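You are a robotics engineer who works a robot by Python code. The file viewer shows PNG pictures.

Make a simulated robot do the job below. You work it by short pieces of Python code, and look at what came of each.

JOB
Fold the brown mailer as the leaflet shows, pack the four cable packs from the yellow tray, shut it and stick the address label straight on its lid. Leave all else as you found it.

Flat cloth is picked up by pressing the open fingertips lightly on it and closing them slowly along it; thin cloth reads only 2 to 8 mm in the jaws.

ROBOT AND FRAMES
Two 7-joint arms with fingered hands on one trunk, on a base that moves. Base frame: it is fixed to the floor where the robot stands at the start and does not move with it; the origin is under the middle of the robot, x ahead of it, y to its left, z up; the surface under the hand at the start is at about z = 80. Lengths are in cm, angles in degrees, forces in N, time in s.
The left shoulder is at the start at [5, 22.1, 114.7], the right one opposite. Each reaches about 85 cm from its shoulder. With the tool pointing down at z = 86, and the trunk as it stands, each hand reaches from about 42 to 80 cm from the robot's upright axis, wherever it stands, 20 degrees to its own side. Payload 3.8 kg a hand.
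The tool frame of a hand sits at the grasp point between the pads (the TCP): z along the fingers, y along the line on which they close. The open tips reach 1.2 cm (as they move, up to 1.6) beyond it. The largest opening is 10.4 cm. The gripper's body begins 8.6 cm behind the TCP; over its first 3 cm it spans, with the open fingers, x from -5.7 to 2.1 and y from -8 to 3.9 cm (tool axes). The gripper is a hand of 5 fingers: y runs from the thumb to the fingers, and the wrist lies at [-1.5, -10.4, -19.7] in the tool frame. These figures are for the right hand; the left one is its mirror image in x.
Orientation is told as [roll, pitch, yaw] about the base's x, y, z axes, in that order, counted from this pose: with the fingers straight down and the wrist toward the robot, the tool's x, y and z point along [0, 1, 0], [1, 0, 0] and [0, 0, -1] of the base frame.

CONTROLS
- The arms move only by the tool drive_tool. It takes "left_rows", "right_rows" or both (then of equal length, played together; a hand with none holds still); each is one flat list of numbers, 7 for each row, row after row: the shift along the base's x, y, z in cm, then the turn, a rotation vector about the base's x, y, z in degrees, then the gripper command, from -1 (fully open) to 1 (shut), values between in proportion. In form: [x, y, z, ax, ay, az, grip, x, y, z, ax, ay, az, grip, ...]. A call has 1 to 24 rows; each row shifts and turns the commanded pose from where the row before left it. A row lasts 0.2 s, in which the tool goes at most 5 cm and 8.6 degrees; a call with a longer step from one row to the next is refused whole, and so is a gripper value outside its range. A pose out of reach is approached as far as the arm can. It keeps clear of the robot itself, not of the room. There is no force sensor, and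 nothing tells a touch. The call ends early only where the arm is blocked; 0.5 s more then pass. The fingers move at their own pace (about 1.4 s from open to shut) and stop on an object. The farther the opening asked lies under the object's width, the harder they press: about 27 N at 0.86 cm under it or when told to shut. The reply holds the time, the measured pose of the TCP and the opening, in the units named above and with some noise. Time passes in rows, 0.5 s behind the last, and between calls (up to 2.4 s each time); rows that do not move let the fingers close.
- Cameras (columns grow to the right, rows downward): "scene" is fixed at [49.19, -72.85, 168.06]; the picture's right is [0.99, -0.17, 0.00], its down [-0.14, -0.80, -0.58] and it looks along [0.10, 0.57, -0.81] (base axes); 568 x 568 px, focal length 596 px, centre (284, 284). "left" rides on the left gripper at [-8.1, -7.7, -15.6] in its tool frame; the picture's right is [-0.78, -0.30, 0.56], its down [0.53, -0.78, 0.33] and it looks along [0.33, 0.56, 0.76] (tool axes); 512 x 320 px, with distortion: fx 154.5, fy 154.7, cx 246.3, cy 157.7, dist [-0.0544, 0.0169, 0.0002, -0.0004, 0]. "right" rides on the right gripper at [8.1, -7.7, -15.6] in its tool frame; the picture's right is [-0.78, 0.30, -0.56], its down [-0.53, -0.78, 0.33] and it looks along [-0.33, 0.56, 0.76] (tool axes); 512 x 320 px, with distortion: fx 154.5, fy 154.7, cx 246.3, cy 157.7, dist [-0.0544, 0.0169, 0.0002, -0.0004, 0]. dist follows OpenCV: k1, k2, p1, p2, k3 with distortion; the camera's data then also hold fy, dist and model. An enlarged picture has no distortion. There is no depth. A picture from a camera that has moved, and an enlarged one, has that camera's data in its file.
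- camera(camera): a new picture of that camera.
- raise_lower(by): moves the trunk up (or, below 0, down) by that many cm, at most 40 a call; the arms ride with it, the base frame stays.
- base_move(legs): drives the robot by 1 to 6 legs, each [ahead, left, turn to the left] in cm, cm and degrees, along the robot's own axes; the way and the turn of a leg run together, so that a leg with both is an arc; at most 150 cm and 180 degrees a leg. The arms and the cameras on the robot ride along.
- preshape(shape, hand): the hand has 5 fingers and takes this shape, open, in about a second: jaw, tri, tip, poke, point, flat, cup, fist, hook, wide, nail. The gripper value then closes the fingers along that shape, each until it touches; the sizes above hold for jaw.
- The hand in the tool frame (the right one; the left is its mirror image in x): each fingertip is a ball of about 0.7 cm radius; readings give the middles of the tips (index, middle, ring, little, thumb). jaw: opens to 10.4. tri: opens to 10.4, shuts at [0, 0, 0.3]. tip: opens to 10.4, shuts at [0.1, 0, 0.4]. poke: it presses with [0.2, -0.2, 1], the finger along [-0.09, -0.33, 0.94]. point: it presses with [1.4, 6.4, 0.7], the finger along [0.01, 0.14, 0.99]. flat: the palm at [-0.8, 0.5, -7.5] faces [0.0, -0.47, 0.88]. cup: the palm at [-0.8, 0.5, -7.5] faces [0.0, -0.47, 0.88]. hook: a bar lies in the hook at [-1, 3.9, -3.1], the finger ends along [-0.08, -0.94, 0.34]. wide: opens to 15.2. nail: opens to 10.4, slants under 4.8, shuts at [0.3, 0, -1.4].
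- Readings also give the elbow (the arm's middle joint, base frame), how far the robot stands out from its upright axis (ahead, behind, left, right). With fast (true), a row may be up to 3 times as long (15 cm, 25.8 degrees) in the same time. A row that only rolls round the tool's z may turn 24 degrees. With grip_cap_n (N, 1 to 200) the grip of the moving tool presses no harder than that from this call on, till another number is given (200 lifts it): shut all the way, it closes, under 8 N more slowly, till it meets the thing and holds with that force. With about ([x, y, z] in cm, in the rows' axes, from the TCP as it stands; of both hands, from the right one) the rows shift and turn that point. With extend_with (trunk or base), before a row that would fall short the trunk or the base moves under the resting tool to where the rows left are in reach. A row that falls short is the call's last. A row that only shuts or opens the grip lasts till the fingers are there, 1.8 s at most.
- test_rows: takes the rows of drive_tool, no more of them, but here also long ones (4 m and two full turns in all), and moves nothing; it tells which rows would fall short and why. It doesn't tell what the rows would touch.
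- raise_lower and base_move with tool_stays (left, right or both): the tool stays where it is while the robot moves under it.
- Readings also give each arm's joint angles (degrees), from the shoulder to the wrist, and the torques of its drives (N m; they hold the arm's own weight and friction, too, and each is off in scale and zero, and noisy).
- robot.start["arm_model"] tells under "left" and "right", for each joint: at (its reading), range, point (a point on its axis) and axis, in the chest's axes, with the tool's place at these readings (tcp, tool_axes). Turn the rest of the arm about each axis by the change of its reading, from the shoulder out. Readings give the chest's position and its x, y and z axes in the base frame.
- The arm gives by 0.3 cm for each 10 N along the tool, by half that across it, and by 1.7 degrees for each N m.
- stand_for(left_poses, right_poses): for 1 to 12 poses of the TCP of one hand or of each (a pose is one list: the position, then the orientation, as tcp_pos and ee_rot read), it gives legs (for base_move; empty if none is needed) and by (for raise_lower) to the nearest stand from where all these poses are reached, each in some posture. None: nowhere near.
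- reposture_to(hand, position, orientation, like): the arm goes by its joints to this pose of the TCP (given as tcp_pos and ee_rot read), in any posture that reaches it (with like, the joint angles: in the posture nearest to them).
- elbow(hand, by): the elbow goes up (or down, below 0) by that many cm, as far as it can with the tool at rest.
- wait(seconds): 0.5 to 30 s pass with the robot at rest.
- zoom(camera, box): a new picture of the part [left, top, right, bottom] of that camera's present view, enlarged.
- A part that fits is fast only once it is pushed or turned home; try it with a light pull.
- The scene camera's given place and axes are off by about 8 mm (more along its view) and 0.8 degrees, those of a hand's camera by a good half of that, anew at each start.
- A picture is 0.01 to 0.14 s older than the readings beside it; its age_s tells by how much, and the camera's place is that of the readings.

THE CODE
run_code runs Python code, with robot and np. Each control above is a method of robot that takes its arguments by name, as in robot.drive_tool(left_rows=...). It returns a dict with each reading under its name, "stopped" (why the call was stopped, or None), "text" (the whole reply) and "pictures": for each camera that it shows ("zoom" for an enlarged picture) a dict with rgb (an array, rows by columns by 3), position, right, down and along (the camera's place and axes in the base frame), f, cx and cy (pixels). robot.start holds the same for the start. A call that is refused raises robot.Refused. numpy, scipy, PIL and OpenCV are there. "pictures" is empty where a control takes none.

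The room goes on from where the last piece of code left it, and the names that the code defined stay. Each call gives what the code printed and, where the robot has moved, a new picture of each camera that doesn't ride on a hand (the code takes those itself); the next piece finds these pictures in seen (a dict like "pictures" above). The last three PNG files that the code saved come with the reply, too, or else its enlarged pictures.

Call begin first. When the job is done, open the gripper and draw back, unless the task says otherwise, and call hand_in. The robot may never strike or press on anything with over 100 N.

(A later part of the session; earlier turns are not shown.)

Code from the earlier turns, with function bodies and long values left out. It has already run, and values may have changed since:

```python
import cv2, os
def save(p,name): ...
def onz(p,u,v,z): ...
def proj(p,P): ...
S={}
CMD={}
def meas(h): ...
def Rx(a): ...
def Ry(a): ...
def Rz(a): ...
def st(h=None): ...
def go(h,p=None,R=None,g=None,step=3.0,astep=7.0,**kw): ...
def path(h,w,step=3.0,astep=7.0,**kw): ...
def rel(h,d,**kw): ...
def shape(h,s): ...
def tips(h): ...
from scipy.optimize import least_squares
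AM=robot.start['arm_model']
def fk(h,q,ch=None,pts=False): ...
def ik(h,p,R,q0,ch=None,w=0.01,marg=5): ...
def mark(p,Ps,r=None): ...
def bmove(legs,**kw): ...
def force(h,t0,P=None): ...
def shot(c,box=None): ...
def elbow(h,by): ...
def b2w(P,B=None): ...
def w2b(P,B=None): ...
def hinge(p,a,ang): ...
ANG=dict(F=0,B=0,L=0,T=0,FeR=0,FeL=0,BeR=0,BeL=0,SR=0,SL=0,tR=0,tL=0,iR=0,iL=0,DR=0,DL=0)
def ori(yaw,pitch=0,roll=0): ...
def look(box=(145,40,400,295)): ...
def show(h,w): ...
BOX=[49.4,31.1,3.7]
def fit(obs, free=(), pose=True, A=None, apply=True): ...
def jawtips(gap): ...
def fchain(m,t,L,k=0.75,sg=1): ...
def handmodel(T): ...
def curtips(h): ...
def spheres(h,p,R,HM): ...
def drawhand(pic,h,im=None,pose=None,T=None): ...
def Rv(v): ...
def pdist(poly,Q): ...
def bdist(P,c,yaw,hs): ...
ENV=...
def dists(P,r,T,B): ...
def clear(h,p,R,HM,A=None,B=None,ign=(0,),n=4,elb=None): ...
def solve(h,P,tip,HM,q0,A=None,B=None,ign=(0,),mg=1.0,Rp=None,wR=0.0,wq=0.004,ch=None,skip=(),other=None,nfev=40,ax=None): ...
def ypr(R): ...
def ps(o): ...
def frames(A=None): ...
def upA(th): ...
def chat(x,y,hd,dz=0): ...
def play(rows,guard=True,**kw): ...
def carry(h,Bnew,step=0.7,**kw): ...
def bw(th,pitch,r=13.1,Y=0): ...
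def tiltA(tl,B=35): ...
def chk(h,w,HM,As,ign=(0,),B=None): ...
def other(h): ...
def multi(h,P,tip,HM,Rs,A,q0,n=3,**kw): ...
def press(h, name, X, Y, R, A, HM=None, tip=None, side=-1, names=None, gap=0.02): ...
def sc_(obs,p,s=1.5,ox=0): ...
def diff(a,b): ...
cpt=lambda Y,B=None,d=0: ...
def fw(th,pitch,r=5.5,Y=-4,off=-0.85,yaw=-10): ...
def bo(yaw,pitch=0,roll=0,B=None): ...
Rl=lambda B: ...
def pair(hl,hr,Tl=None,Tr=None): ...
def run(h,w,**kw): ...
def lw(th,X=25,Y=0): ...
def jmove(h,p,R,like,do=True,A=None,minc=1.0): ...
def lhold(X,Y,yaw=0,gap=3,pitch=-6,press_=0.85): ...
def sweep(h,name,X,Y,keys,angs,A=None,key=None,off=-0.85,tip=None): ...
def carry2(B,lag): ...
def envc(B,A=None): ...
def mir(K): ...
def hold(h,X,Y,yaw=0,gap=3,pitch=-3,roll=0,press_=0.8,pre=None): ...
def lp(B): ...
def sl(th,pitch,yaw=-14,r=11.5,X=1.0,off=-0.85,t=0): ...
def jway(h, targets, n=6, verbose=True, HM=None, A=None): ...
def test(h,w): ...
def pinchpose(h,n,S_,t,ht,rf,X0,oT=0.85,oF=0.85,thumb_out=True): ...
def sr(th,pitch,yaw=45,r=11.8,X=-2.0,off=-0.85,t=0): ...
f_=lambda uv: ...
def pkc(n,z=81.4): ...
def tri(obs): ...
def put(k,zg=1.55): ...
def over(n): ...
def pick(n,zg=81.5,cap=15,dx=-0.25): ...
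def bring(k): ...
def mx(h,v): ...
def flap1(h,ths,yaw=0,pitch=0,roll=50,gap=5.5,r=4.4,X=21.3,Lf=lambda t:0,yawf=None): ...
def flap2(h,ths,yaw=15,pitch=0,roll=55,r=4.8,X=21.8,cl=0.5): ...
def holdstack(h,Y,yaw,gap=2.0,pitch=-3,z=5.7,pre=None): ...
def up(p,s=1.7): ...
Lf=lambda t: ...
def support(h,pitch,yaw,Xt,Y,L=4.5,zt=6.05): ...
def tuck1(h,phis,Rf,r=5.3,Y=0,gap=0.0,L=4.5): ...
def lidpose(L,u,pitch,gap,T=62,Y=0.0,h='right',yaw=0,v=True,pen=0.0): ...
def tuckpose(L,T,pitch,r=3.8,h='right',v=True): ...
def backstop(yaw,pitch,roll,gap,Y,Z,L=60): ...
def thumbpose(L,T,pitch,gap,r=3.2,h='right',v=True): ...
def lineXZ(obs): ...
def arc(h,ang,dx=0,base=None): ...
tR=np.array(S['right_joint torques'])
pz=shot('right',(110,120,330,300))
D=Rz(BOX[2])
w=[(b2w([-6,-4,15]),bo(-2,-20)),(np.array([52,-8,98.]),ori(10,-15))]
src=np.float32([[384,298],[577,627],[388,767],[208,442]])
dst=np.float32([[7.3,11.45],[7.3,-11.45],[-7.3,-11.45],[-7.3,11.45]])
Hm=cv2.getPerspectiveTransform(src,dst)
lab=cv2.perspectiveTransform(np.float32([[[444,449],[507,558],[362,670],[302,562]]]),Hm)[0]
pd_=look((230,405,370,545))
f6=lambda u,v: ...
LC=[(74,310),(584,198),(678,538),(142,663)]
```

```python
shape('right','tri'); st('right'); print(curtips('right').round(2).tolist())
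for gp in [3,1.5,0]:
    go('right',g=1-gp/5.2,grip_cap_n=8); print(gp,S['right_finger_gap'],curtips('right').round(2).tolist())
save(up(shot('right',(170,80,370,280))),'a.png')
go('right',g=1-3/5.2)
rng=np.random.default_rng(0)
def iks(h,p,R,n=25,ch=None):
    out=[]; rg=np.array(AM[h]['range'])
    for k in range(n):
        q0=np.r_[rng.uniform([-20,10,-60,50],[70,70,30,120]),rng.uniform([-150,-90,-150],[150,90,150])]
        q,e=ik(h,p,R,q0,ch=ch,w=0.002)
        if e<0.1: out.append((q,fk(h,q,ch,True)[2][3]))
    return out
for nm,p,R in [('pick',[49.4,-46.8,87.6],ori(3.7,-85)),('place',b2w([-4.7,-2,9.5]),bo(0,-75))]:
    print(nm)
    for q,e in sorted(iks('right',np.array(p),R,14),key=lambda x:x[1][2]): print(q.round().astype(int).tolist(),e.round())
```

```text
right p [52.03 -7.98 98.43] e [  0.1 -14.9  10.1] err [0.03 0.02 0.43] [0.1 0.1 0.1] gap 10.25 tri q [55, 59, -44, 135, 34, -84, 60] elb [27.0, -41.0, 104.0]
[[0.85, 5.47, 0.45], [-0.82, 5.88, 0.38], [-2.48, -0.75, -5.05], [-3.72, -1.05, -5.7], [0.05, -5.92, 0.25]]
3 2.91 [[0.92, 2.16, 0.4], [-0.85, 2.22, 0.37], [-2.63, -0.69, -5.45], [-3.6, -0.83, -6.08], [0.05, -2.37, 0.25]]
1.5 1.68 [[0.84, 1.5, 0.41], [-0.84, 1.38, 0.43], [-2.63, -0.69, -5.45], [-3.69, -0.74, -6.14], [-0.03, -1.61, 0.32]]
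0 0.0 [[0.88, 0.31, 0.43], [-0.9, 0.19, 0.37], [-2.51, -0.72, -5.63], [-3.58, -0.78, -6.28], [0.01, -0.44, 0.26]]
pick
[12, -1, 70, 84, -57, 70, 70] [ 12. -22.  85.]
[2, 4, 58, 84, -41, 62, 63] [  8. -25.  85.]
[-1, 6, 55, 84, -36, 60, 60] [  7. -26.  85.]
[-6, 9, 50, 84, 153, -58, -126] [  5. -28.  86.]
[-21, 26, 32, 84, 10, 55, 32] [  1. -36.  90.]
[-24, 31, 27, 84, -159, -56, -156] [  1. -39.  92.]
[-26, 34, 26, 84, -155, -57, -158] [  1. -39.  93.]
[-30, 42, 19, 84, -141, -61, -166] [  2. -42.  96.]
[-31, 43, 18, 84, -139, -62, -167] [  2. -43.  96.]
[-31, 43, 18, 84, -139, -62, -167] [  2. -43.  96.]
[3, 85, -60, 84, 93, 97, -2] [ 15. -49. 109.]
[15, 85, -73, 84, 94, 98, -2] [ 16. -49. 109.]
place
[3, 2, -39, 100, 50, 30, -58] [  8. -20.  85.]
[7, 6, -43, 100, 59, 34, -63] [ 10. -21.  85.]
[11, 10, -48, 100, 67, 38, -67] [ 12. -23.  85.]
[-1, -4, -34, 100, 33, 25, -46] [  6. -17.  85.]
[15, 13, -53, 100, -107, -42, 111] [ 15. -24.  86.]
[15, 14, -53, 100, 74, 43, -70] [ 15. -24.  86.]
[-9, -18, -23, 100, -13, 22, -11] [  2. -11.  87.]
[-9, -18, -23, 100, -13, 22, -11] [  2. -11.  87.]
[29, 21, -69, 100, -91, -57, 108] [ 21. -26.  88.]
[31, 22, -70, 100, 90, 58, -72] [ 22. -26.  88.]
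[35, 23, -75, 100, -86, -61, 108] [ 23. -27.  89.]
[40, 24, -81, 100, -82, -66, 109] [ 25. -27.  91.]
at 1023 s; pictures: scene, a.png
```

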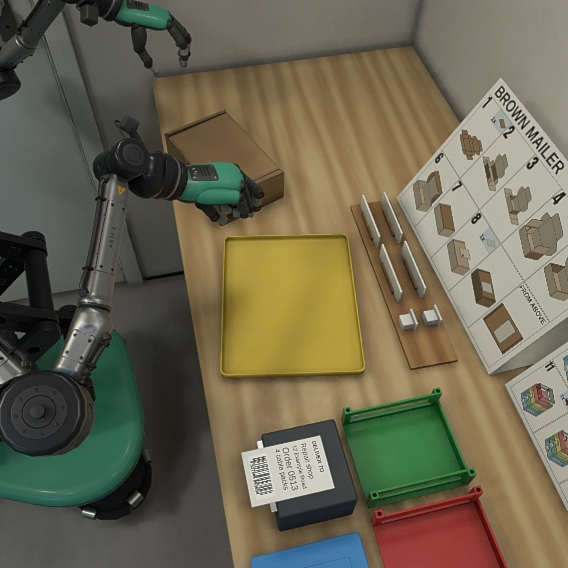

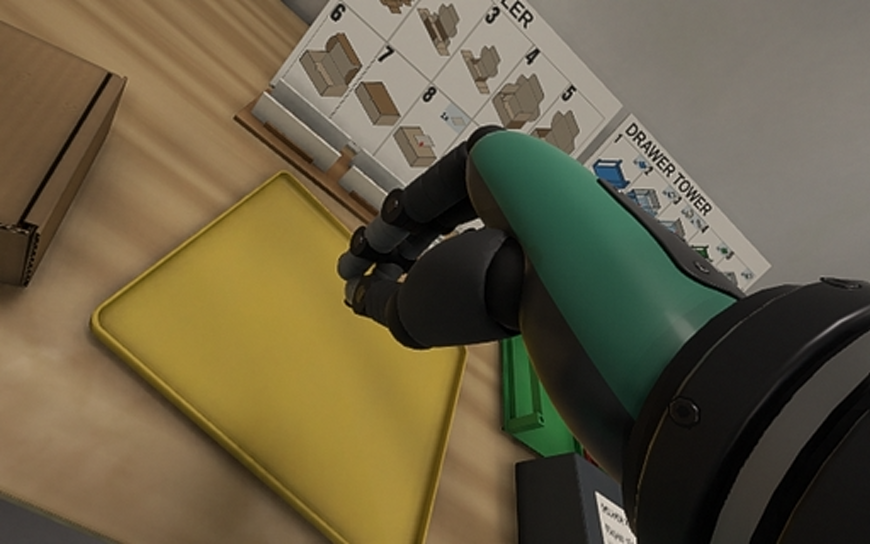

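```python
TT3=curtips('right').copy(); HM3=handmodel(TT3)
run('right',[(np.array([56,-30,100.]),ori(3.7,-25))]); st('right')
w=jway('right',[(np.array([51,-42,101.]),ori(3.7,-55),[15,40,-10,115,30,-30,30]),(np.array([47,-45,99.]),ori(3.7,-85),[-15,30,22,105,20,35,28])],n=6,HM=HM3)
for x in w: print(x[0].round(1),ypr(x[1]).round())
print(test('right',w)[:300]); show('right',w)
```

```text
right p [ 55.8  -29.58 100.17] e [ -0.1 -25.1   3.5] err [-0.2   0.42  0.17] [-0.1 -0.1 -0.2] gap 2.74 tri q [44, 111, -44, 130, 36, -33, 75] elb [11.0, -49.0, 122.0]
q [-18.  21.  54. 127.  78. -33. -33.] e 0.02 (11.6, 'disp', 4.1) elb y -34.7
q [-35.  25.  43. 110.  18.  39.  31.] e 0.0 (8.7, 'disp', 4.1) elb y -35.1
[ 56.8 -18.9 101.2] [ 20. -28.   0.]
[ 56.7 -12.6 104.1] [ 30. -35.   2.]
[ 57.  -12.2 107.4] [ 32. -44.   4.]
[ 57.7 -18.  108.7] [ 27. -52.   6.]
[ 56.7 -28.7 106.5] [ 15. -56.   6.]
[ 51. -42. 101.] [  4. -55.   0.]
[ 51.5 -46.1 100.1] [-11. -58.   6.]
[ 51.3 -49.   99.9] [-21. -63.  11.]
[ 50.7 -50.5 100.1] [-28. -69.  15.]
[ 49.8 -50.3 100.3] [-31. -75.  19.]
[ 48.7 -48.4 100.1] [-25. -81.  19.]
[ 47. -45.  99.] [  4. -85.   0.]
every row is in reach
right fingertips at the last pose, as now bent (base frame): [[47.5, -43.8, 101.3], [47.6, -45.6, 101.3], [41.6, -47.6, 98.9], [40.9, -48.7, 98.9], [47.0, -44.7, 96.8]]
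1 0.01 elb [ 16. -49. 116.] wr [ 40. -27. 114.] [ 45.  94. -39. 130.  44. -34.  55.]
3 0.0 elb [ 18. -48. 113.] wr [ 41. -24. 114.] [ 48.  87. -38. 129.  47. -29.  46.]
5 0.07 elb [ 13. -50. 114.] wr [ 40. -31. 113.] [ 94.  98. -88. 128. -11.  -9. 103.]
7 0.01 elb [  5. -49. 108.] wr [ 36. -38. 109.] [ 125.  116. -121.  127.  -23.   -5.  104.]
9 0.0 elb [ -1. -46. 105.] wr [ 31. -43. 105.] [ 124.  131. -121.  128.  -28.   -3.  100.]
11 0.02 elb [ -4. -44. 102.] wr [ 29. -45. 102.] [ 130.  139. -126.  124.  -49.   -9.  115.]
13 0.01 elb [ -4. -44. 102.] wr [ 29. -46.  97.] [ 130.  139. -132.  119.  -85.  -26.  149.]
15 0.78 elb [  1. -48. 111.] wr [ 28. -46.  93.] [ 102.  121. -131.  115.  -91.  -64.  164.]
16 2.06 elb [  6. -50. 116.] wr [ 26. -45.  90.] [  76.  111. -120.  114.  -90.  -84.  164.]
at 1025 s; pictures: scene
```

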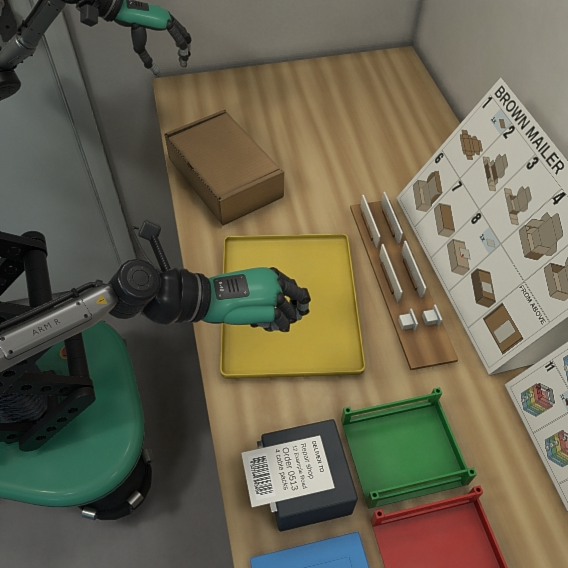

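```python
elbow('left',-4)
bmove([[-7,0,0]],tool_stays='right'); st()
elbow('right',-25)
for nm,p,R in [('pre',[47,-45,99],ori(3.7,-85)),('pick',[49.4,-46.8,87.6],ori(3.7,-85)),('place',b2w([-4.7,-2,9.8]),bo(0,-78))]:
    print(nm)
    for q,e in sorted([x for x in iks('right',np.array(p,float),R,16) if x[0][5]>0],key=lambda x:x[1][1]): print(q.round().astype(int).tolist(),e.round())
```

```text
left p [43.81 33.12 98.9 ] e [ -5.1 -12.2   4.7] err [ 0.01 -0.08 -0.1 ] [-0.1 -0.2 -0. ] gap 4.04 jaw q [26, 23, 7, 132, 32, -98, 11] elb [9.0, 37.0, 90.0]
base [-6.67, -0.96, 10.4] out [60.9, 38.7, 40.6, 57.7]
left p [36.91 31.81 98.88] e [ -5.  -12.1   4.7] err [0. 0. 0.] [0. 0. 0.] gap 4.04 jaw q [26, 23, 6, 132, 32, -98, 12] elb [2.0, 35.0, 90.0]
right p [ 56.02 -29.78 100.15] e [ -0.1 -25.1   3.4] err [0.02 0.22 0.15] [-0.1 -0.1 -0.3] gap 2.74 tri q [40, 89, -33, 117, 42, -43, 55] elb [10.0, -50.0, 114.0]
right p [ 55.86 -29.64 100.25] e [  0.1 -25.    3.5] err [-0.14  0.36  0.25] [ 0.1  0.  -0.2] gap 2.74 tri q [30, 15, 22, 117, 20, -81, -8] elb [17.0, -28.0, 90.0]
pre
[21, 101, -67, 103, 100, 88, -7] [  8. -50. 117.]
[-45, 56, 30, 103, 65, 53, -2] [ -4. -48. 103.]
[-41, 53, 30, 103, 61, 50, 0] [ -4. -47. 102.]
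[-21, 29, 36, 103, 13, 34, 31] [ -5. -39.  91.]
[-19, 26, 37, 103, 6, 33, 36] [ -5. -37.  91.]
[-15, 22, 40, 103, -6, 33, 45] [ -4. -35.  89.]
[-11, 17, 42, 103, -19, 35, 55] [ -3. -33.  88.]
[4, 4, 54, 103, -53, 45, 77] [  3. -26.  85.]
[8, 1, 57, 103, -59, 49, 81] [  4. -24.  85.]
pick
[-9, 69, -24, 76, 75, 76, 0] [  6. -48. 102.]
[-11, 67, -19, 76, 72, 74, 1] [  5. -48. 102.]
[-16, 53, 1, 76, 52, 63, 7] [  2. -45.  97.]
[-15, 49, 5, 76, 47, 61, 10] [  1. -44.  96.]
[-12, 38, 17, 76, 27, 55, 19] [  0. -41.  92.]
[7, 10, 49, 76, -36, 57, 55] [  5. -29.  86.]
[19, 3, 64, 76, -59, 66, 64] [  9. -24.  86.]
place
[38, 17, -69, 86, 88, 55, -61] [ 18. -25.  90.]
[35, 16, -65, 86, 84, 52, -61] [ 17. -24.  89.]
[33, 15, -62, 86, 81, 50, -61] [ 16. -24.  89.]
[19, 4, -43, 86, 57, 36, -53] [ 10. -20.  86.]
[17, 2, -40, 86, 50, 33, -49] [  8. -19.  86.]
[9, -11, -26, 86, 14, 26, -27] [  4. -14.  86.]
[8, -12, -24, 86, 10, 26, -23] [  3. -14.  86.]
[8, -13, -24, 86, 9, 26, -23] [  3. -14.  86.]
[6, -18, -19, 86, -8, 26, -11] [  2. -11.  87.]
[6, -18, -19, 86, -8, 26, -11] [  2. -11.  87.]
[6, -18, -19, 86, -8, 26, -11] [  2. -11.  87.]
[6, -18, -19, 86, -8, 26, -11] [  2. -11.  87.]
at 1031 s; pictures: scene
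```

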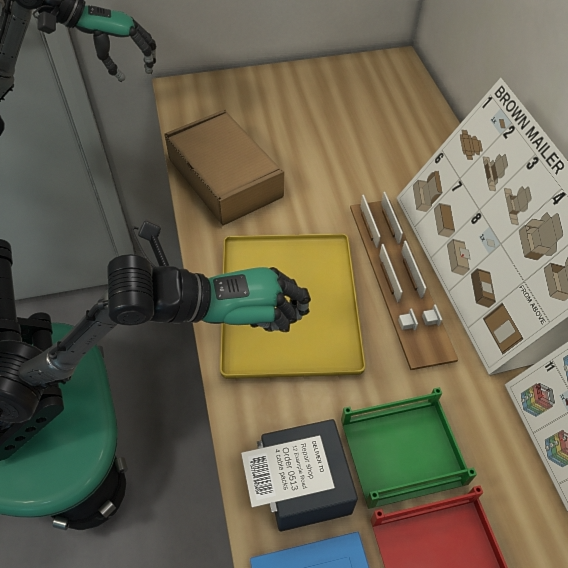

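```python
jmove('right',np.array([47,-45,99.]),ori(3.7,-85),[-21,29,36,103,13,34,31],minc=4)
pz=shot('right'); LW=np.array([onz(pd_,*f6(*c),87.6) for c in LC]); print(LW.round(2))
save(up(mark(pz,LW,0.1)),'a.png'); pz2=shot('right',tuple(np.r_[proj(pz,LW.mean(0))-[70,50],proj(pz,LW.mean(0))+[70,50]])); save(up(mark(pz2,LW,0.1)),'b.png')
```

```text
jmove [-21.  29.  36. 103.  13.  34.  31.] e 0.0 worst (7.4, 'disp', 4.1) elbow y -28.8
Traceback (most recent call last):
  File "code186", line 1, in <module>
    jmove('right',np.array([47,-45,99.]),ori(3.7,-85),[-21,29,36,103,13,34,31],minc=4)
    ~~~~~^^^^^^^^^^^^^^^^^^^^^^^^^^^^^^^^^^^^^^^^^^^^^^^^^^^^^^^^^^^^^^^^^^^^^^^^^^^^^
  File "code74", line 9, in jmove
    repost(h,p,R,q1); st(h)
    ~~~~~~^^^^^^^^^^
  File "code8", line 3, in repost
    R=asR(R); r=upd(robot.reposture_to(hand=h,position=[float(x) for x in p],orientation=[float(x) for x in R2eul(R)],like=[float(x) for x in like])); CMD[h]=(np.array(p,float),R)
                    ~~~~~~~~~~~~~~~~~~^^^^^^^^^^^^^^^^^^^^^^^^^^^^^^^^^^^^^^^^^^^^^^^^^^^^^^^^^^^^^^^^^^^^^^^^^^^^^^^^^^^^^^^^^^^^^^^^^^^^^^^^^^^^^^
Refused: it found no way there; nothing moved
at 1031 s; pictures: scene
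```

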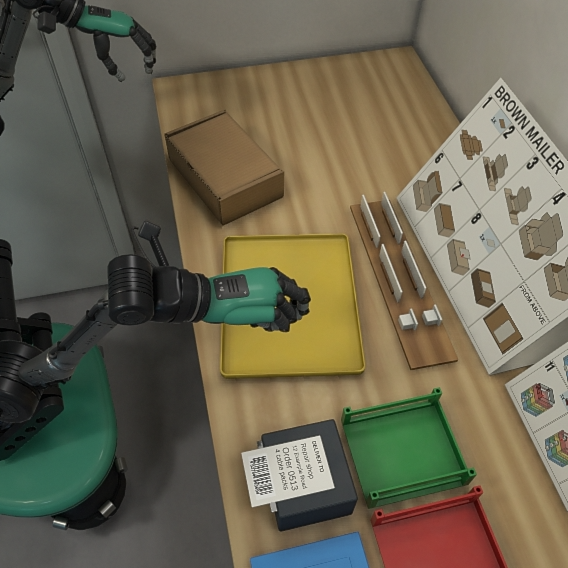

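```python
w=jway('right',[(np.array([47,-45,101.]),ori(3.7,-85),[-21,29,36,103,13,34,31])],n=12,HM=HM3)
for x in w: print(x[0].round(1),ypr(x[1]).round())
print(test('right',w)[:200])
for i in range(0,12,3):
    path('right',w[i:i+3],step=2.5,astep=5); st('right')
```

```text
q [-22.  29.  38. 106.  14.  31.  32.] e 0.0 (8.4, 'disp', 4.1) elb y -28.9
[ 56.9 -31.9  99.2] [ -2. -30.   1.]
[ 57.6 -34.3  98.5] [ -6. -34.   3.]
[ 58.  -36.7  97.9] [-11. -39.   4.]
[ 57.9 -38.9  97.7] [-14. -44.   6.]
[ 57.5 -40.9  97.6] [-17. -50.   7.]
[ 56.8 -42.6  97.8] [-19. -55.   9.]
[ 55.8 -44.   98.2] [-21. -60.  11.]
[ 54.5 -45.   98.7] [-21. -66.  12.]
[ 53.  -45.6  99.3] [-21. -71.  14.]
[ 51.2 -45.8  99.9] [-18. -76.  14.]
[ 49.2 -45.6 100.5] [-13. -81.  12.]
[ 47. -45. 101.] [  4. -85.   0.]
every row is in reach
right fingertips at the last pose, as now bent (base frame): [[47.4, -43.8, 103.4], [47.5, -45.6, 103.4], [41.5, -47.5, 101.0], [40.9, -48.7, 101.0], [47.0, -44.7, 98.9]]
right p [ 57.76 -36.31  98.16] e [  4.2 -39.  -11.2] err [-0.2   0.38  0.22] [ 0.   0.2 -0.6] gap 2.74 tri q [20, 13, 29, 115, 16, -56, -4] elb [12.0, -27.0, 87.0]
right p [ 56.63 -42.4   98.14] e [  9.1 -54.7 -19.9] err [-0.18  0.25  0.34] [ 0.1  0.2 -0.4] gap 2.74 tri q [10, 14, 34, 112, 24, -29, -5] elb [7.0, -30.0, 86.0]
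right p [ 52.7  -45.25  99.37] e [ 13.5 -70.7 -20.9] err [-0.31  0.34  0.11] [ 0.   0.2 -0.2] gap 2.74 tri q [-9, 26, 34, 110, 41, 2, -4] elb [-1.0, -37.0, 89.0]
right p [ 46.91 -44.8  101.23] e [  0.9 -84.8   2.4] err [-0.09  0.2   0.23] [ 0.1  0.2 -0.4] gap 2.74 tri q [-31, 39, 35, 108, 39, 35, 13] elb [-6.0, -43.0, 96.0]
at 1038 s; pictures: scene
```

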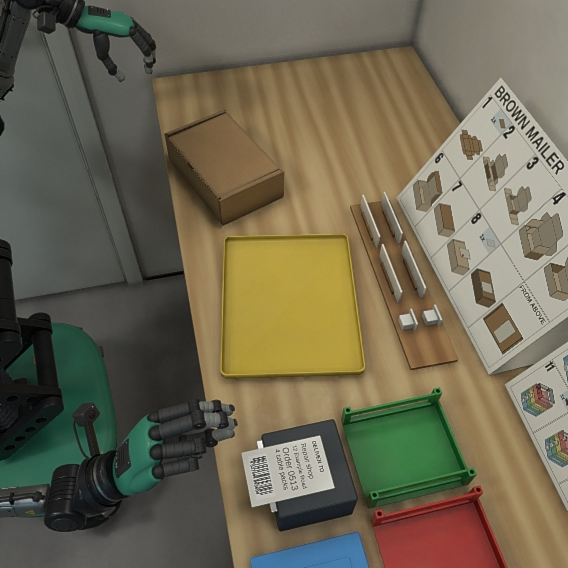

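```python
LW=np.array([onz(pd_,*f6(*c),87.6) for c in LC]); print(LW.round(2))
run('right',[(np.array([47,-46.5,99.]),ori(3.7,-85))]); st('right')
pz=shot('right'); c=proj(pz,LW.mean(0)); c=np.ravel(c); save(up(mark(pz,LW,0.1)),'a.png')
pz2=shot('right',tuple(np.r_[c-[60,50],c+[60,50]])); save(up(mark(pz2,LW,0.05)),'b.png')
```

```text
[[ 48.36 -43.11  87.6 ]
 [ 59.74 -42.37  87.6 ]
 [ 60.21 -49.96  87.6 ]
 [ 48.83 -50.69  87.6 ]]
right p [ 46.88 -46.45  99.27] e [  0.9 -84.9   2.5] err [-0.12  0.05  0.27] [ 0.1  0.1 -0.3] gap 2.74 tri q [-30, 40, 34, 102, 38, 39, 15] elb [-6.0, -43.0, 96.0]
Traceback (most recent call last):
  File "code188", line 4, in <module>
    pz2=shot('right',tuple(np.r_[c-[60,50],c+[60,50]])); save(up(mark(pz2,LW,0.05)),'b.png')
  File "code12", line 5, in shot
    r=upd(robot.zoom(camera=c,box=[float(b) for b in box])); p=r['pictures']['zoom']
          ~~~~~~~~~~^^^^^^^^^^^^^^^^^^^^^^^^^^^^^^^^^^^^^^
Refused: 321.97335179390967 is not a number from 0 to 320
at 1038 s; pictures: scene, a.png
```

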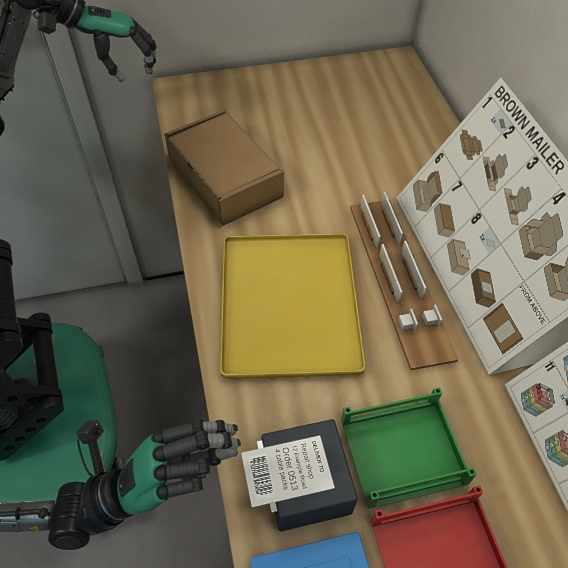

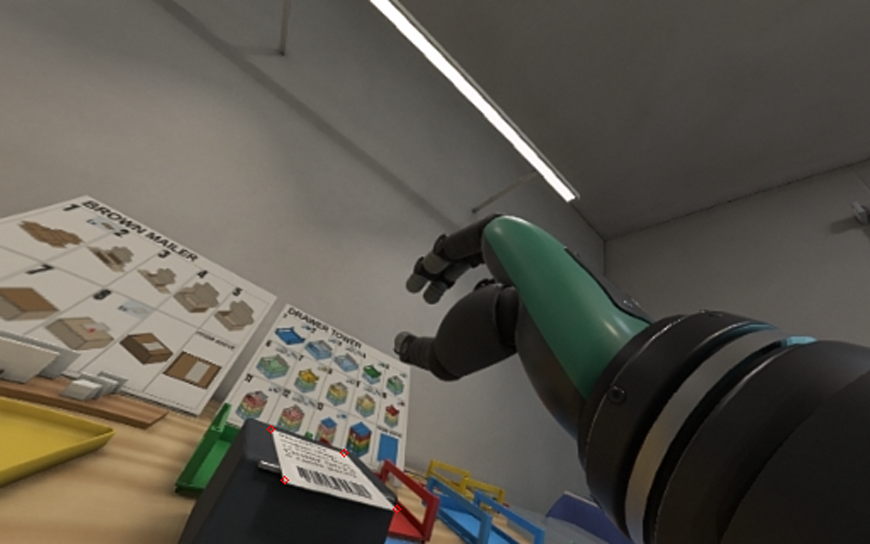

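```python
pz2=shot('right',(140,230,260,320)); save(up(mark(pz2,LW,0.05)),'a.png')
run('right',[(np.array([43.5,-47.2,95.]),ori(3.7,-85)),(np.array([43.5,-47.2,90.]),ori(3.7,-85))],step=1.5); st('right')
pz3=shot('right',(150,150,310,270)); save(up(mark(pz3,LW,0.05)),'b.png')
ENV['disp']=([57.35,-46.5,80],3.7,[5.75,5.8,7.5])
for pt in [-80,-85,-90]: print(pt,clear('right',np.array([49.2,-46.9,87.6]),ori(3.7,pt),HM3,None,None,(),3))
```

```text
right p [ 43.31 -46.78  90.29] e [  1.1 -84.8   2.3] err [-0.19  0.42  0.29] [ 0.1  0.2 -0.3] gap 2.74 tri q [-30, 37, 25, 91, 34, 54, 16] elb [-6.0, -42.0, 95.0]
-80 [(1.8, 'disp', 4.0), (2.6, 'table', 4.2), (18.2, 'tray', 7.0)]
-85 [(1.6, 'disp', 4.0), (2.0, 'table', 4.2), (17.8, 'tray', 7.0)]
-90 [(1.4, 'disp', 4.0), (1.6, 'table', 4.2), (17.2, 'tray', 7.0)]
at 1040 s; pictures: scene, a.png, b.png
```

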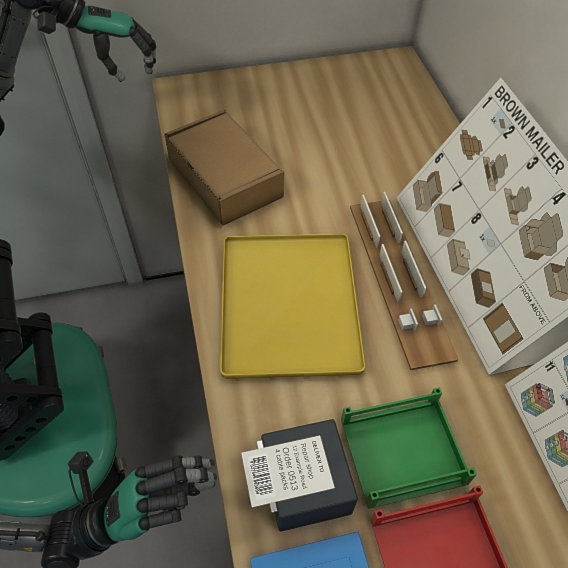

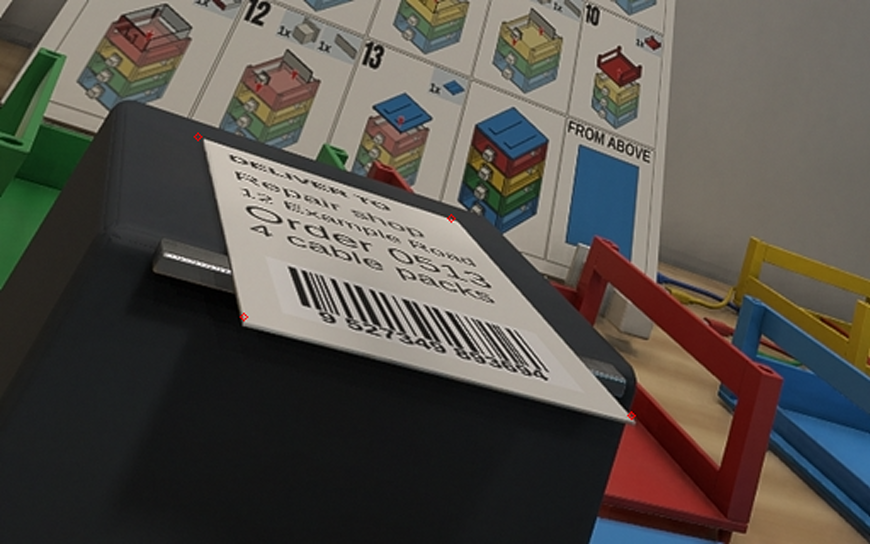

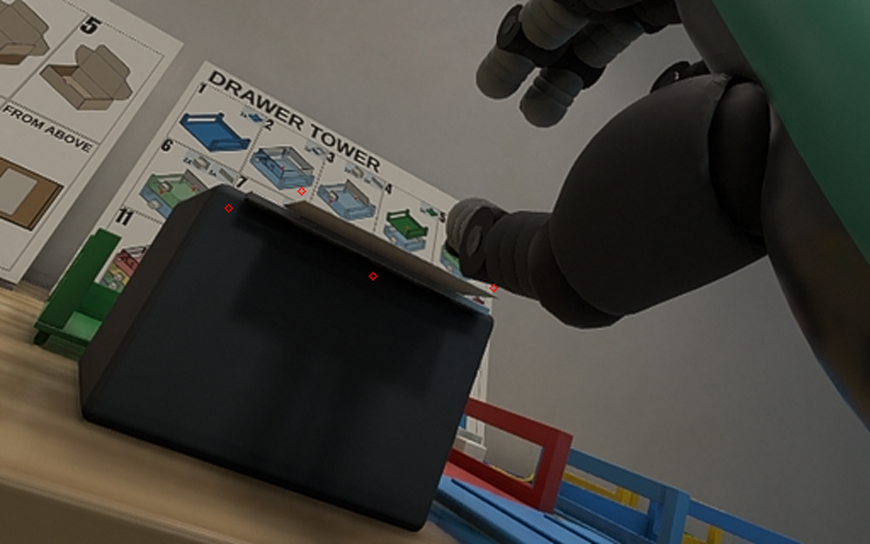

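```python
f7=lambda u,v:((u+.5)/1.7-.5,(v+.5)/1.7-.5)
NL=tri([(pd_,*f6(*LC[0])),(pz2,*f7(243,324)),(pz3,*f7(303,201))]); NR=tri([(pd_,*f6(*LC[3])),(pz2,*f7(634,422)),(pz3,*f7(496,296))])
FL=tri([(pd_,*f6(*LC[1])),(pz2,*f7(200,139))]); FR=tri([(pd_,*f6(*LC[2])),(pz2,*f7(452,220))]); print(NL.round(2),NR.round(2),FL.round(2),FR.round(2))
def servo(h,p,R,n=3,tol=0.12,step=0.5):
    go(h,p,R,step=step)
    for k in range(n):
        e=np.array(p)-meas(h)[0]
        if np.linalg.norm(e)<tol: break
        go(h,CMD[h][0]+e*0.8,step=step)
    st(h)
Rl=ori(3.7,-88); ex=Rz(3.7)[:,0]; N=(NL+NR)/2; PG=N+ex*0.95
go('right',g=1-2.4/5.2)
run('right',[(PG-ex*4,Rl)],step=1); servo('right',PG-ex*2.2,Rl); print(tips('right')[[0,1,4]].round(2).tolist())
save(up(shot('right',(170,130,310,250))),'a.png')
servo('right',PG,Rl); print(PG.round(2),tips('right')[[0,1,4]].round(2).tolist())
save(up(shot('right',(170,130,310,250))),'b.png'); save(up(look((205,415,325,535)),1.4),'c.png')
```

```text
[ 48.38 -43.18  87.44] [ 48.8  -50.77  87.47] [ 59.74 -42.41  87.57] [ 60.2  -49.98  87.56]
right p [ 47.3  -46.99  87.46] e [  3.8 -87.9  -0.5] err [-0.21  0.35  0.16] [ 0.1  0.1 -0.4] gap 2.29 tri q [-15, 38, 16, 76, 31, 60, 17] elb [-1.0, -41.0, 93.0]
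[[47.73, -46.01, 89.39], [47.81, -47.92, 89.41], [47.49, -46.97, 85.44]]
right p [ 49.45 -46.65  87.35] e [  4.1 -87.9  -0.8] err [-0.3   0.53  0.13] [ 0.1  0.1 -0.4] gap 2.29 tri q [-10, 39, 13, 72, 30, 59, 17] elb [1.0, -41.0, 93.0]
[ 49.54 -46.92  87.46] [[49.88, -45.67, 89.28], [49.96, -47.58, 89.3], [49.64, -46.63, 85.33]]
at 1047 s; pictures: scene, a.png, b.png, c.png
```

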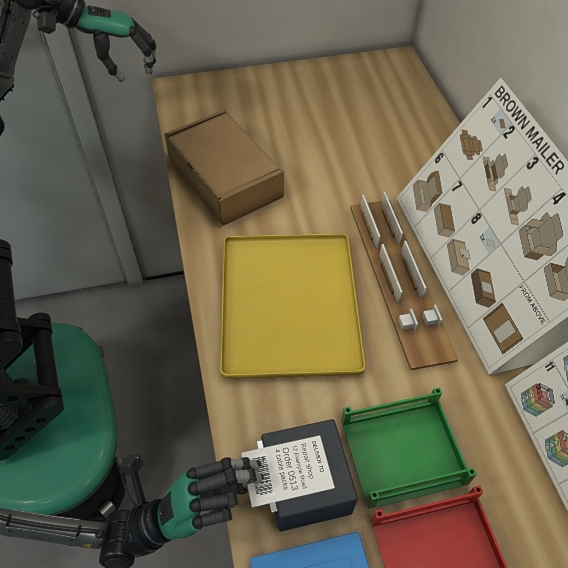

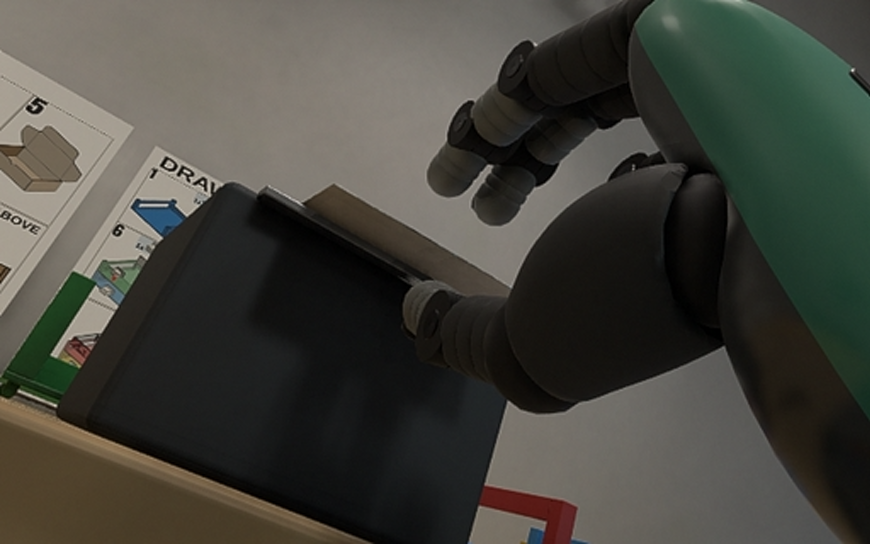

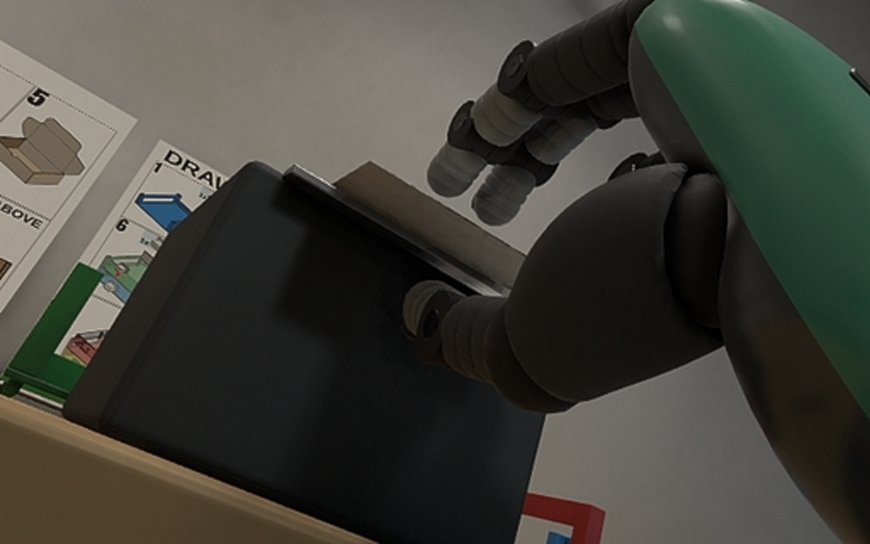

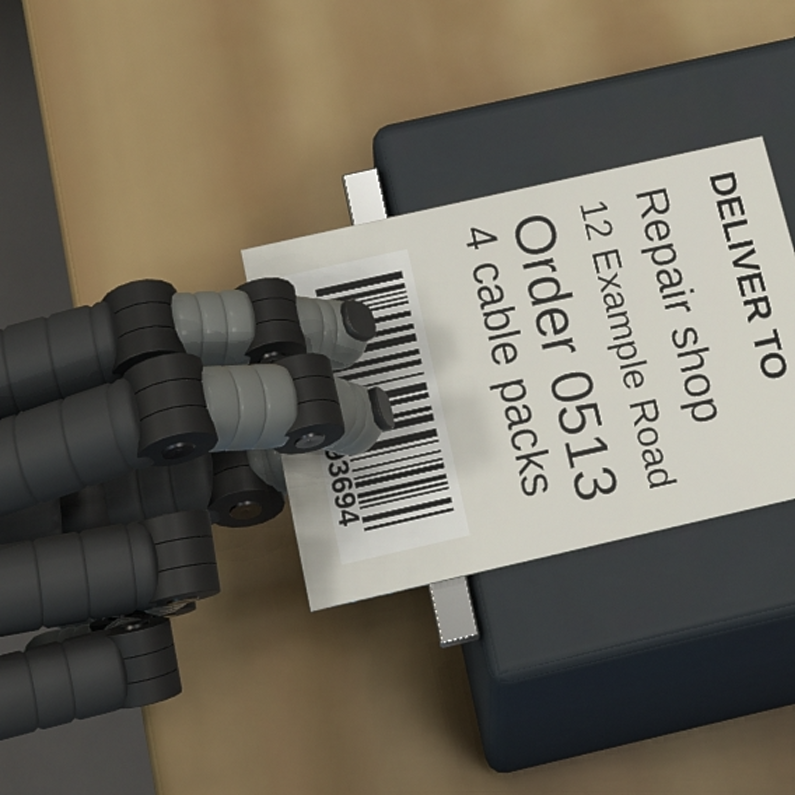

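```python
rel('right',[0,0,0.17]); tR=np.array(S['right_joint torques'])
path('right',[(None,None,1-gp/5.2) for gp in [1.8,1.4,1.0,0.7,0.4,0.0]]+[(None,None,1.0)]*3,grip_cap_n=14); st('right'); print(curtips('right').round(2).tolist(),force('right',tR,meas('right')[0]).round(1))
save(up(shot('right',(170,130,310,250))),'b.png'); save(up(look((215,405,355,545)),1.4),'c.png')
```

```text
right p [ 49.48 -46.89  87.54] e [  4.1 -87.9  -0.6] err [-0.27  0.29  0.15] [ 0.1  0.1 -0.2] gap 0.33 tri q [-10, 39, 13, 73, 30, 59, 17] elb [1.0, -41.0, 92.0]
[[0.85, 0.57, 0.43], [-0.88, 0.63, 0.32], [-2.43, -0.49, -6.49], [-3.69, -0.63, -6.98], [0.0, -0.48, 0.16]] [-0.6 -0.5  0.4]
at 1051 s; pictures: scene, b.png, c.png
```

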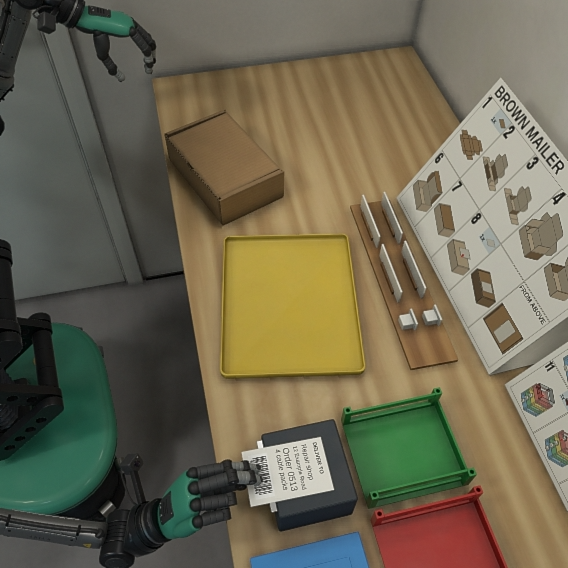

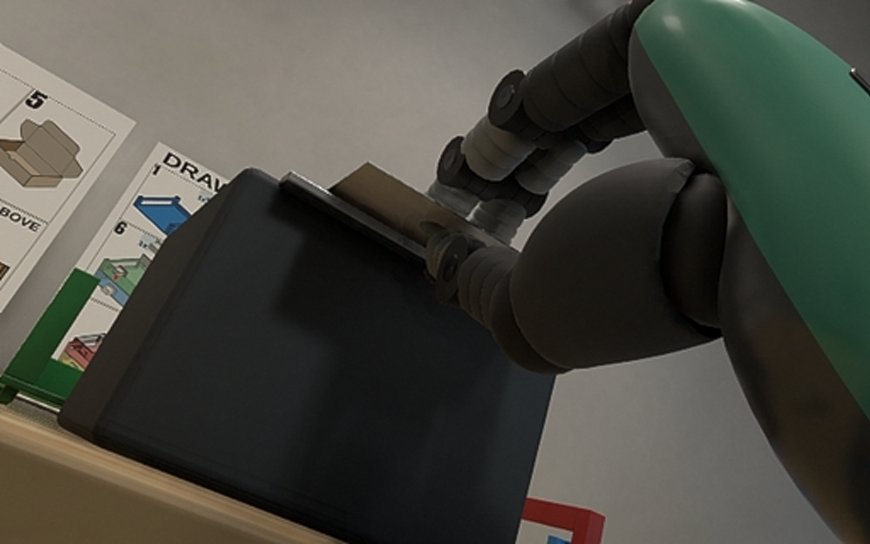

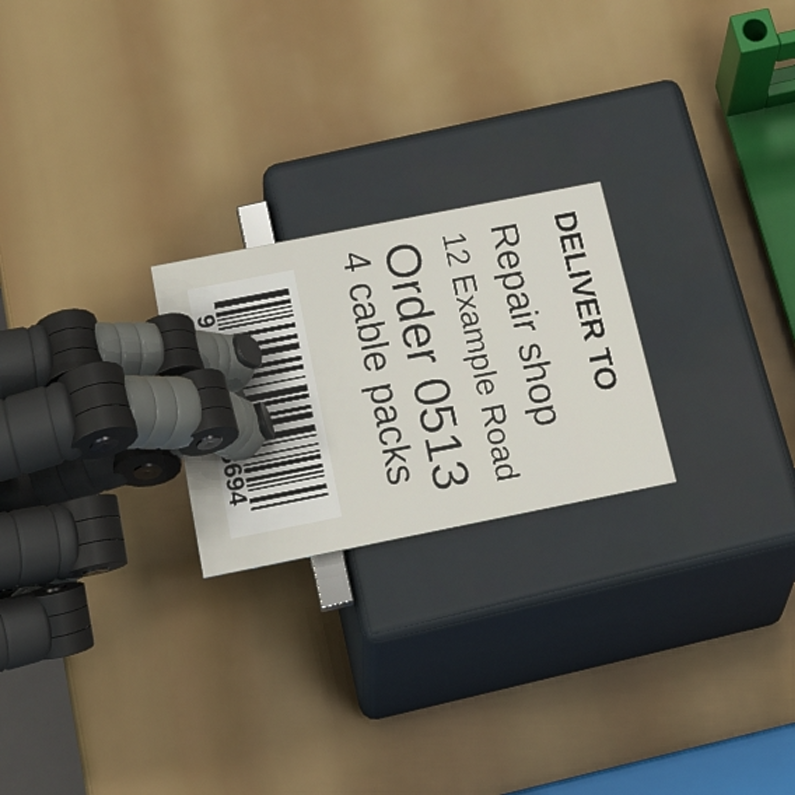

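```python
p=CMD['right'][0].copy()
go('right',p+[-0.3,0,1.2],step=0.2); st('right'); print(force('right',tR,meas('right')[0]).round(1))
save(up(shot('right',(170,130,310,250))),'a.png')
F=force('right',tR,meas('right')[0])
if np.linalg.norm(F)<7:
    go('right',p+[-0.5,0,5],step=0.5); st('right')
pz=shot('right',(150,130,310,260)); save(up(pz),'b.png'); pa=look((215,395,355,535)); save(up(pa,1.4),'c.png')
```

```text
right p [ 49.33 -47.04  88.69] e [  4.2 -87.8  -0.9] err [-0.12  0.14  0.1 ] [ 0.1  0.2 -0.4] gap 0.2 tri q [-12, 40, 15, 76, 31, 57, 17] elb [0.0, -41.0, 92.0]
[-0.2  0.2  0. ]
right p [ 49.11 -46.9   92.54] e [  3.1 -87.7   0.2] err [-0.14  0.28  0.15] [ 0.1  0.3 -0.4] gap 0.01 tri q [-17, 41, 20, 84, 34, 52, 15] elb [-1.0, -43.0, 94.0]
at 1055 s; pictures: scene, a.png, b.png, c.png
```

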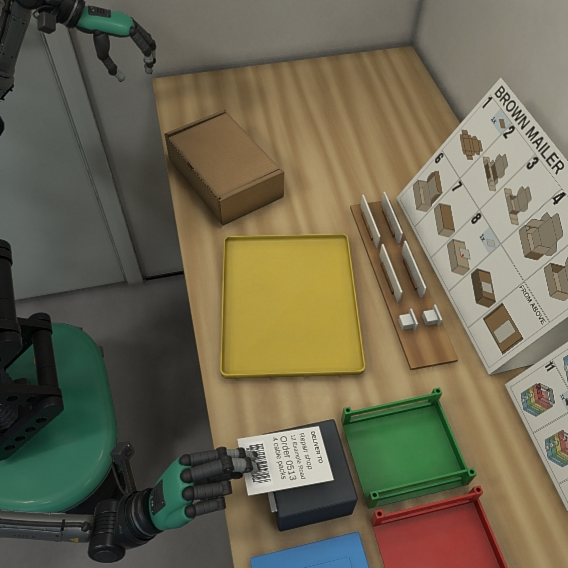

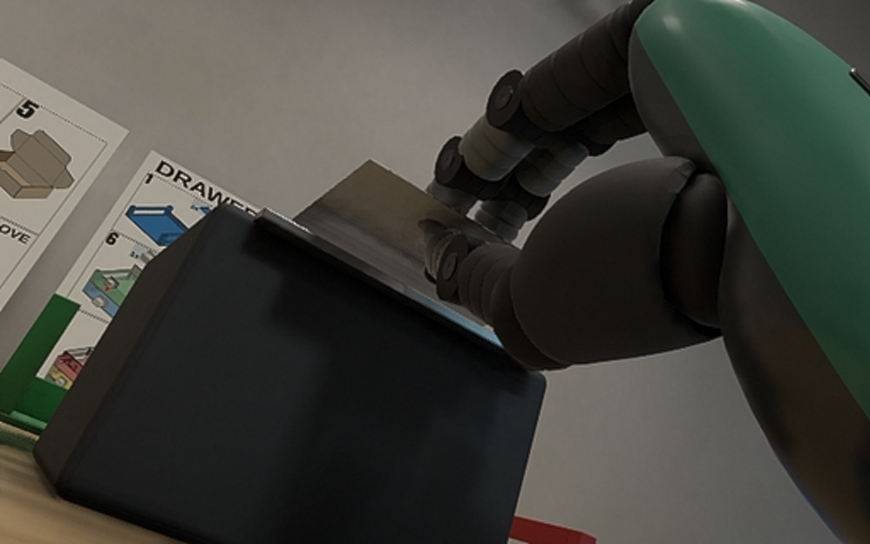

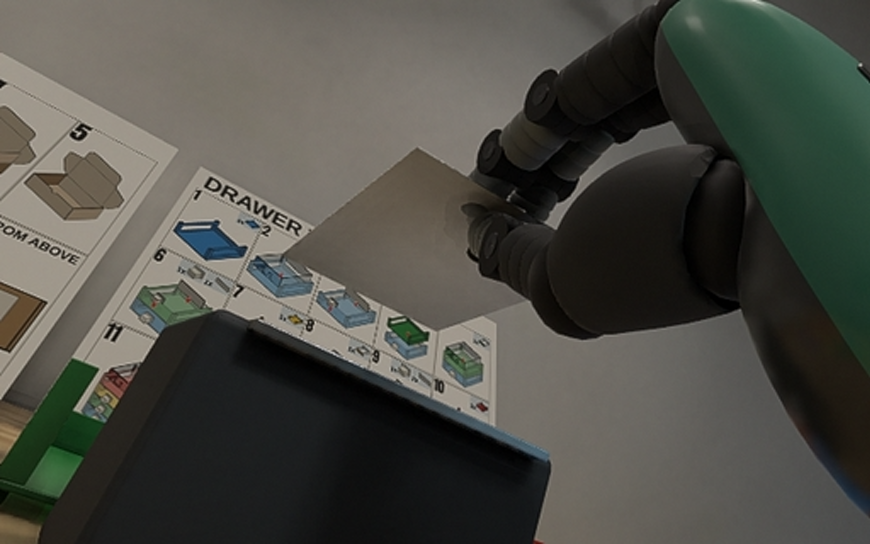

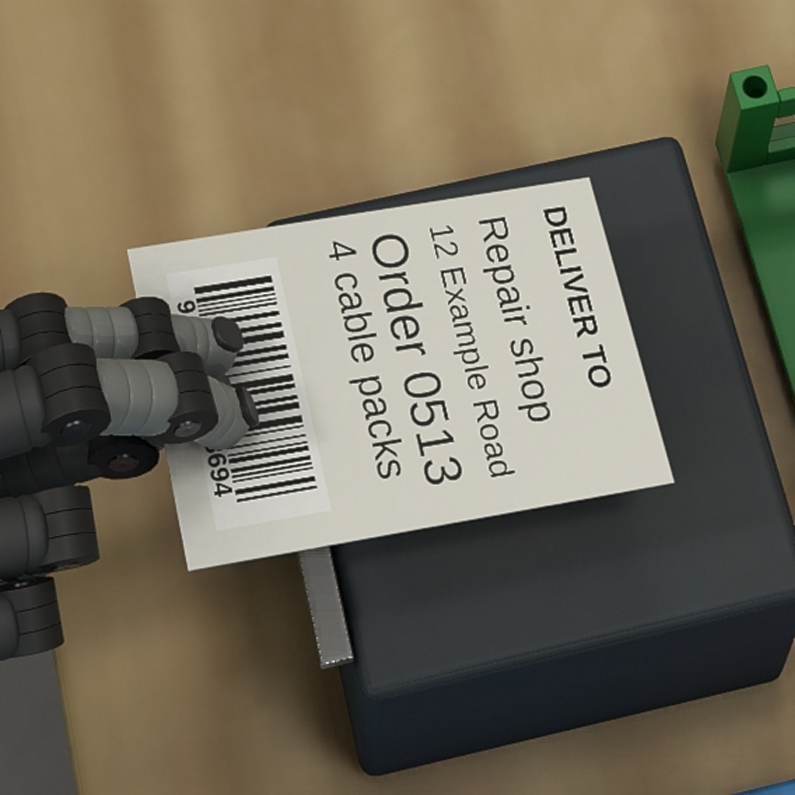

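```python
from scipy.spatial.transform import Rotation as Rot
LK={'NL':[-5.7,3.8,0],'FL':[5.7,3.8,0],'FR':[5.7,-3.8,0],'NR':[-5.7,-3.8,0]}
def labfit(obs,c0,y0,p0=10):
    def f(x):
        R=Rz(x[3])@Ry(x[4])@Rx(x[5]); r=[]
        for p,k,u,v,s in obs:
            P=x[:3]+R@np.array(LK[k]); r+=list((np.ravel(proj(p,P))-[(u+.5)/s-.5,(v+.5)/s-.5])/p['f']*((P-p['position'])@p['along']))
        return np.array(r)
    s=least_squares(f,np.r_[c0,y0,p0,0.]); print('label',s.x.round(2),'res',s.fun.round(2)); return s.x[:3],Rz(s.x[3])@Ry(s.x[4])@Rx(s.x[5])
c_,RL=labfit([(pa,'NL',127,249,1.4),(pa,'FL',589,178,1.4),(pa,'FR',674,482,1.4),(pa,'NR',189,570,1.4),(pz,'NL',417,147,1.7),(pz,'FL',281,257,1.7),(pz,'FR',437,330,1.7)],[54,-46.5,91.5],3)
p,R_=meas('right'); LT=(R_.T@(c_-p),R_.T@RL); print(LT[0].round(2),LT[1].round(3)); print(curtips('right').round(2).tolist())
def labw(pose=None):
    p,R=meas('right') if pose is None else pose; return np.array([p+R@(LT[0]+LT[1]@np.array(LK[k])) for k in ['NL','FL','FR','NR']])
print(labw().round(2))
robot.wait(seconds=3); pz_b=shot('right',(150,130,310,260)); st('right'); save(up(mark(pz_b,labw(),0.05)),'b.png')
```

```text
label [ 53.91 -46.67  91.98   3.     8.78  -1.48] res [ 0.03  0.1   0.02  0.22 -0.01  0.2  -0.02  0.07 -0.11 -0.13 -0.16 -0.15
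 -0.17 -0.16]
[-0.05 -0.37  4.82] [[-0.005  1.     0.027]
 [-0.113 -0.028  0.993]
 [ 0.994  0.002  0.113]]
[[0.88, 0.47, 0.39], [-0.82, 0.61, 0.37], [-2.57, -0.46, -6.57], [-3.69, -0.63, -6.98], [-0.08, -0.46, 0.21]]
[[ 48.07 -43.18  92.75]
 [ 59.32 -42.59  91.01]
 [ 59.75 -50.17  91.2 ]
 [ 48.5  -50.76  92.94]]
right p [ 49.11 -46.9   92.54] e [  3.1 -87.7   0.2] err [-0.14  0.28  0.15] [ 0.1  0.3 -0.4] gap 0.01 tri q [-17, 41, 20, 84, 34, 52, 15] elb [-1.0, -43.0, 94.0]
at 1058 s; pictures: scene, b.png
```

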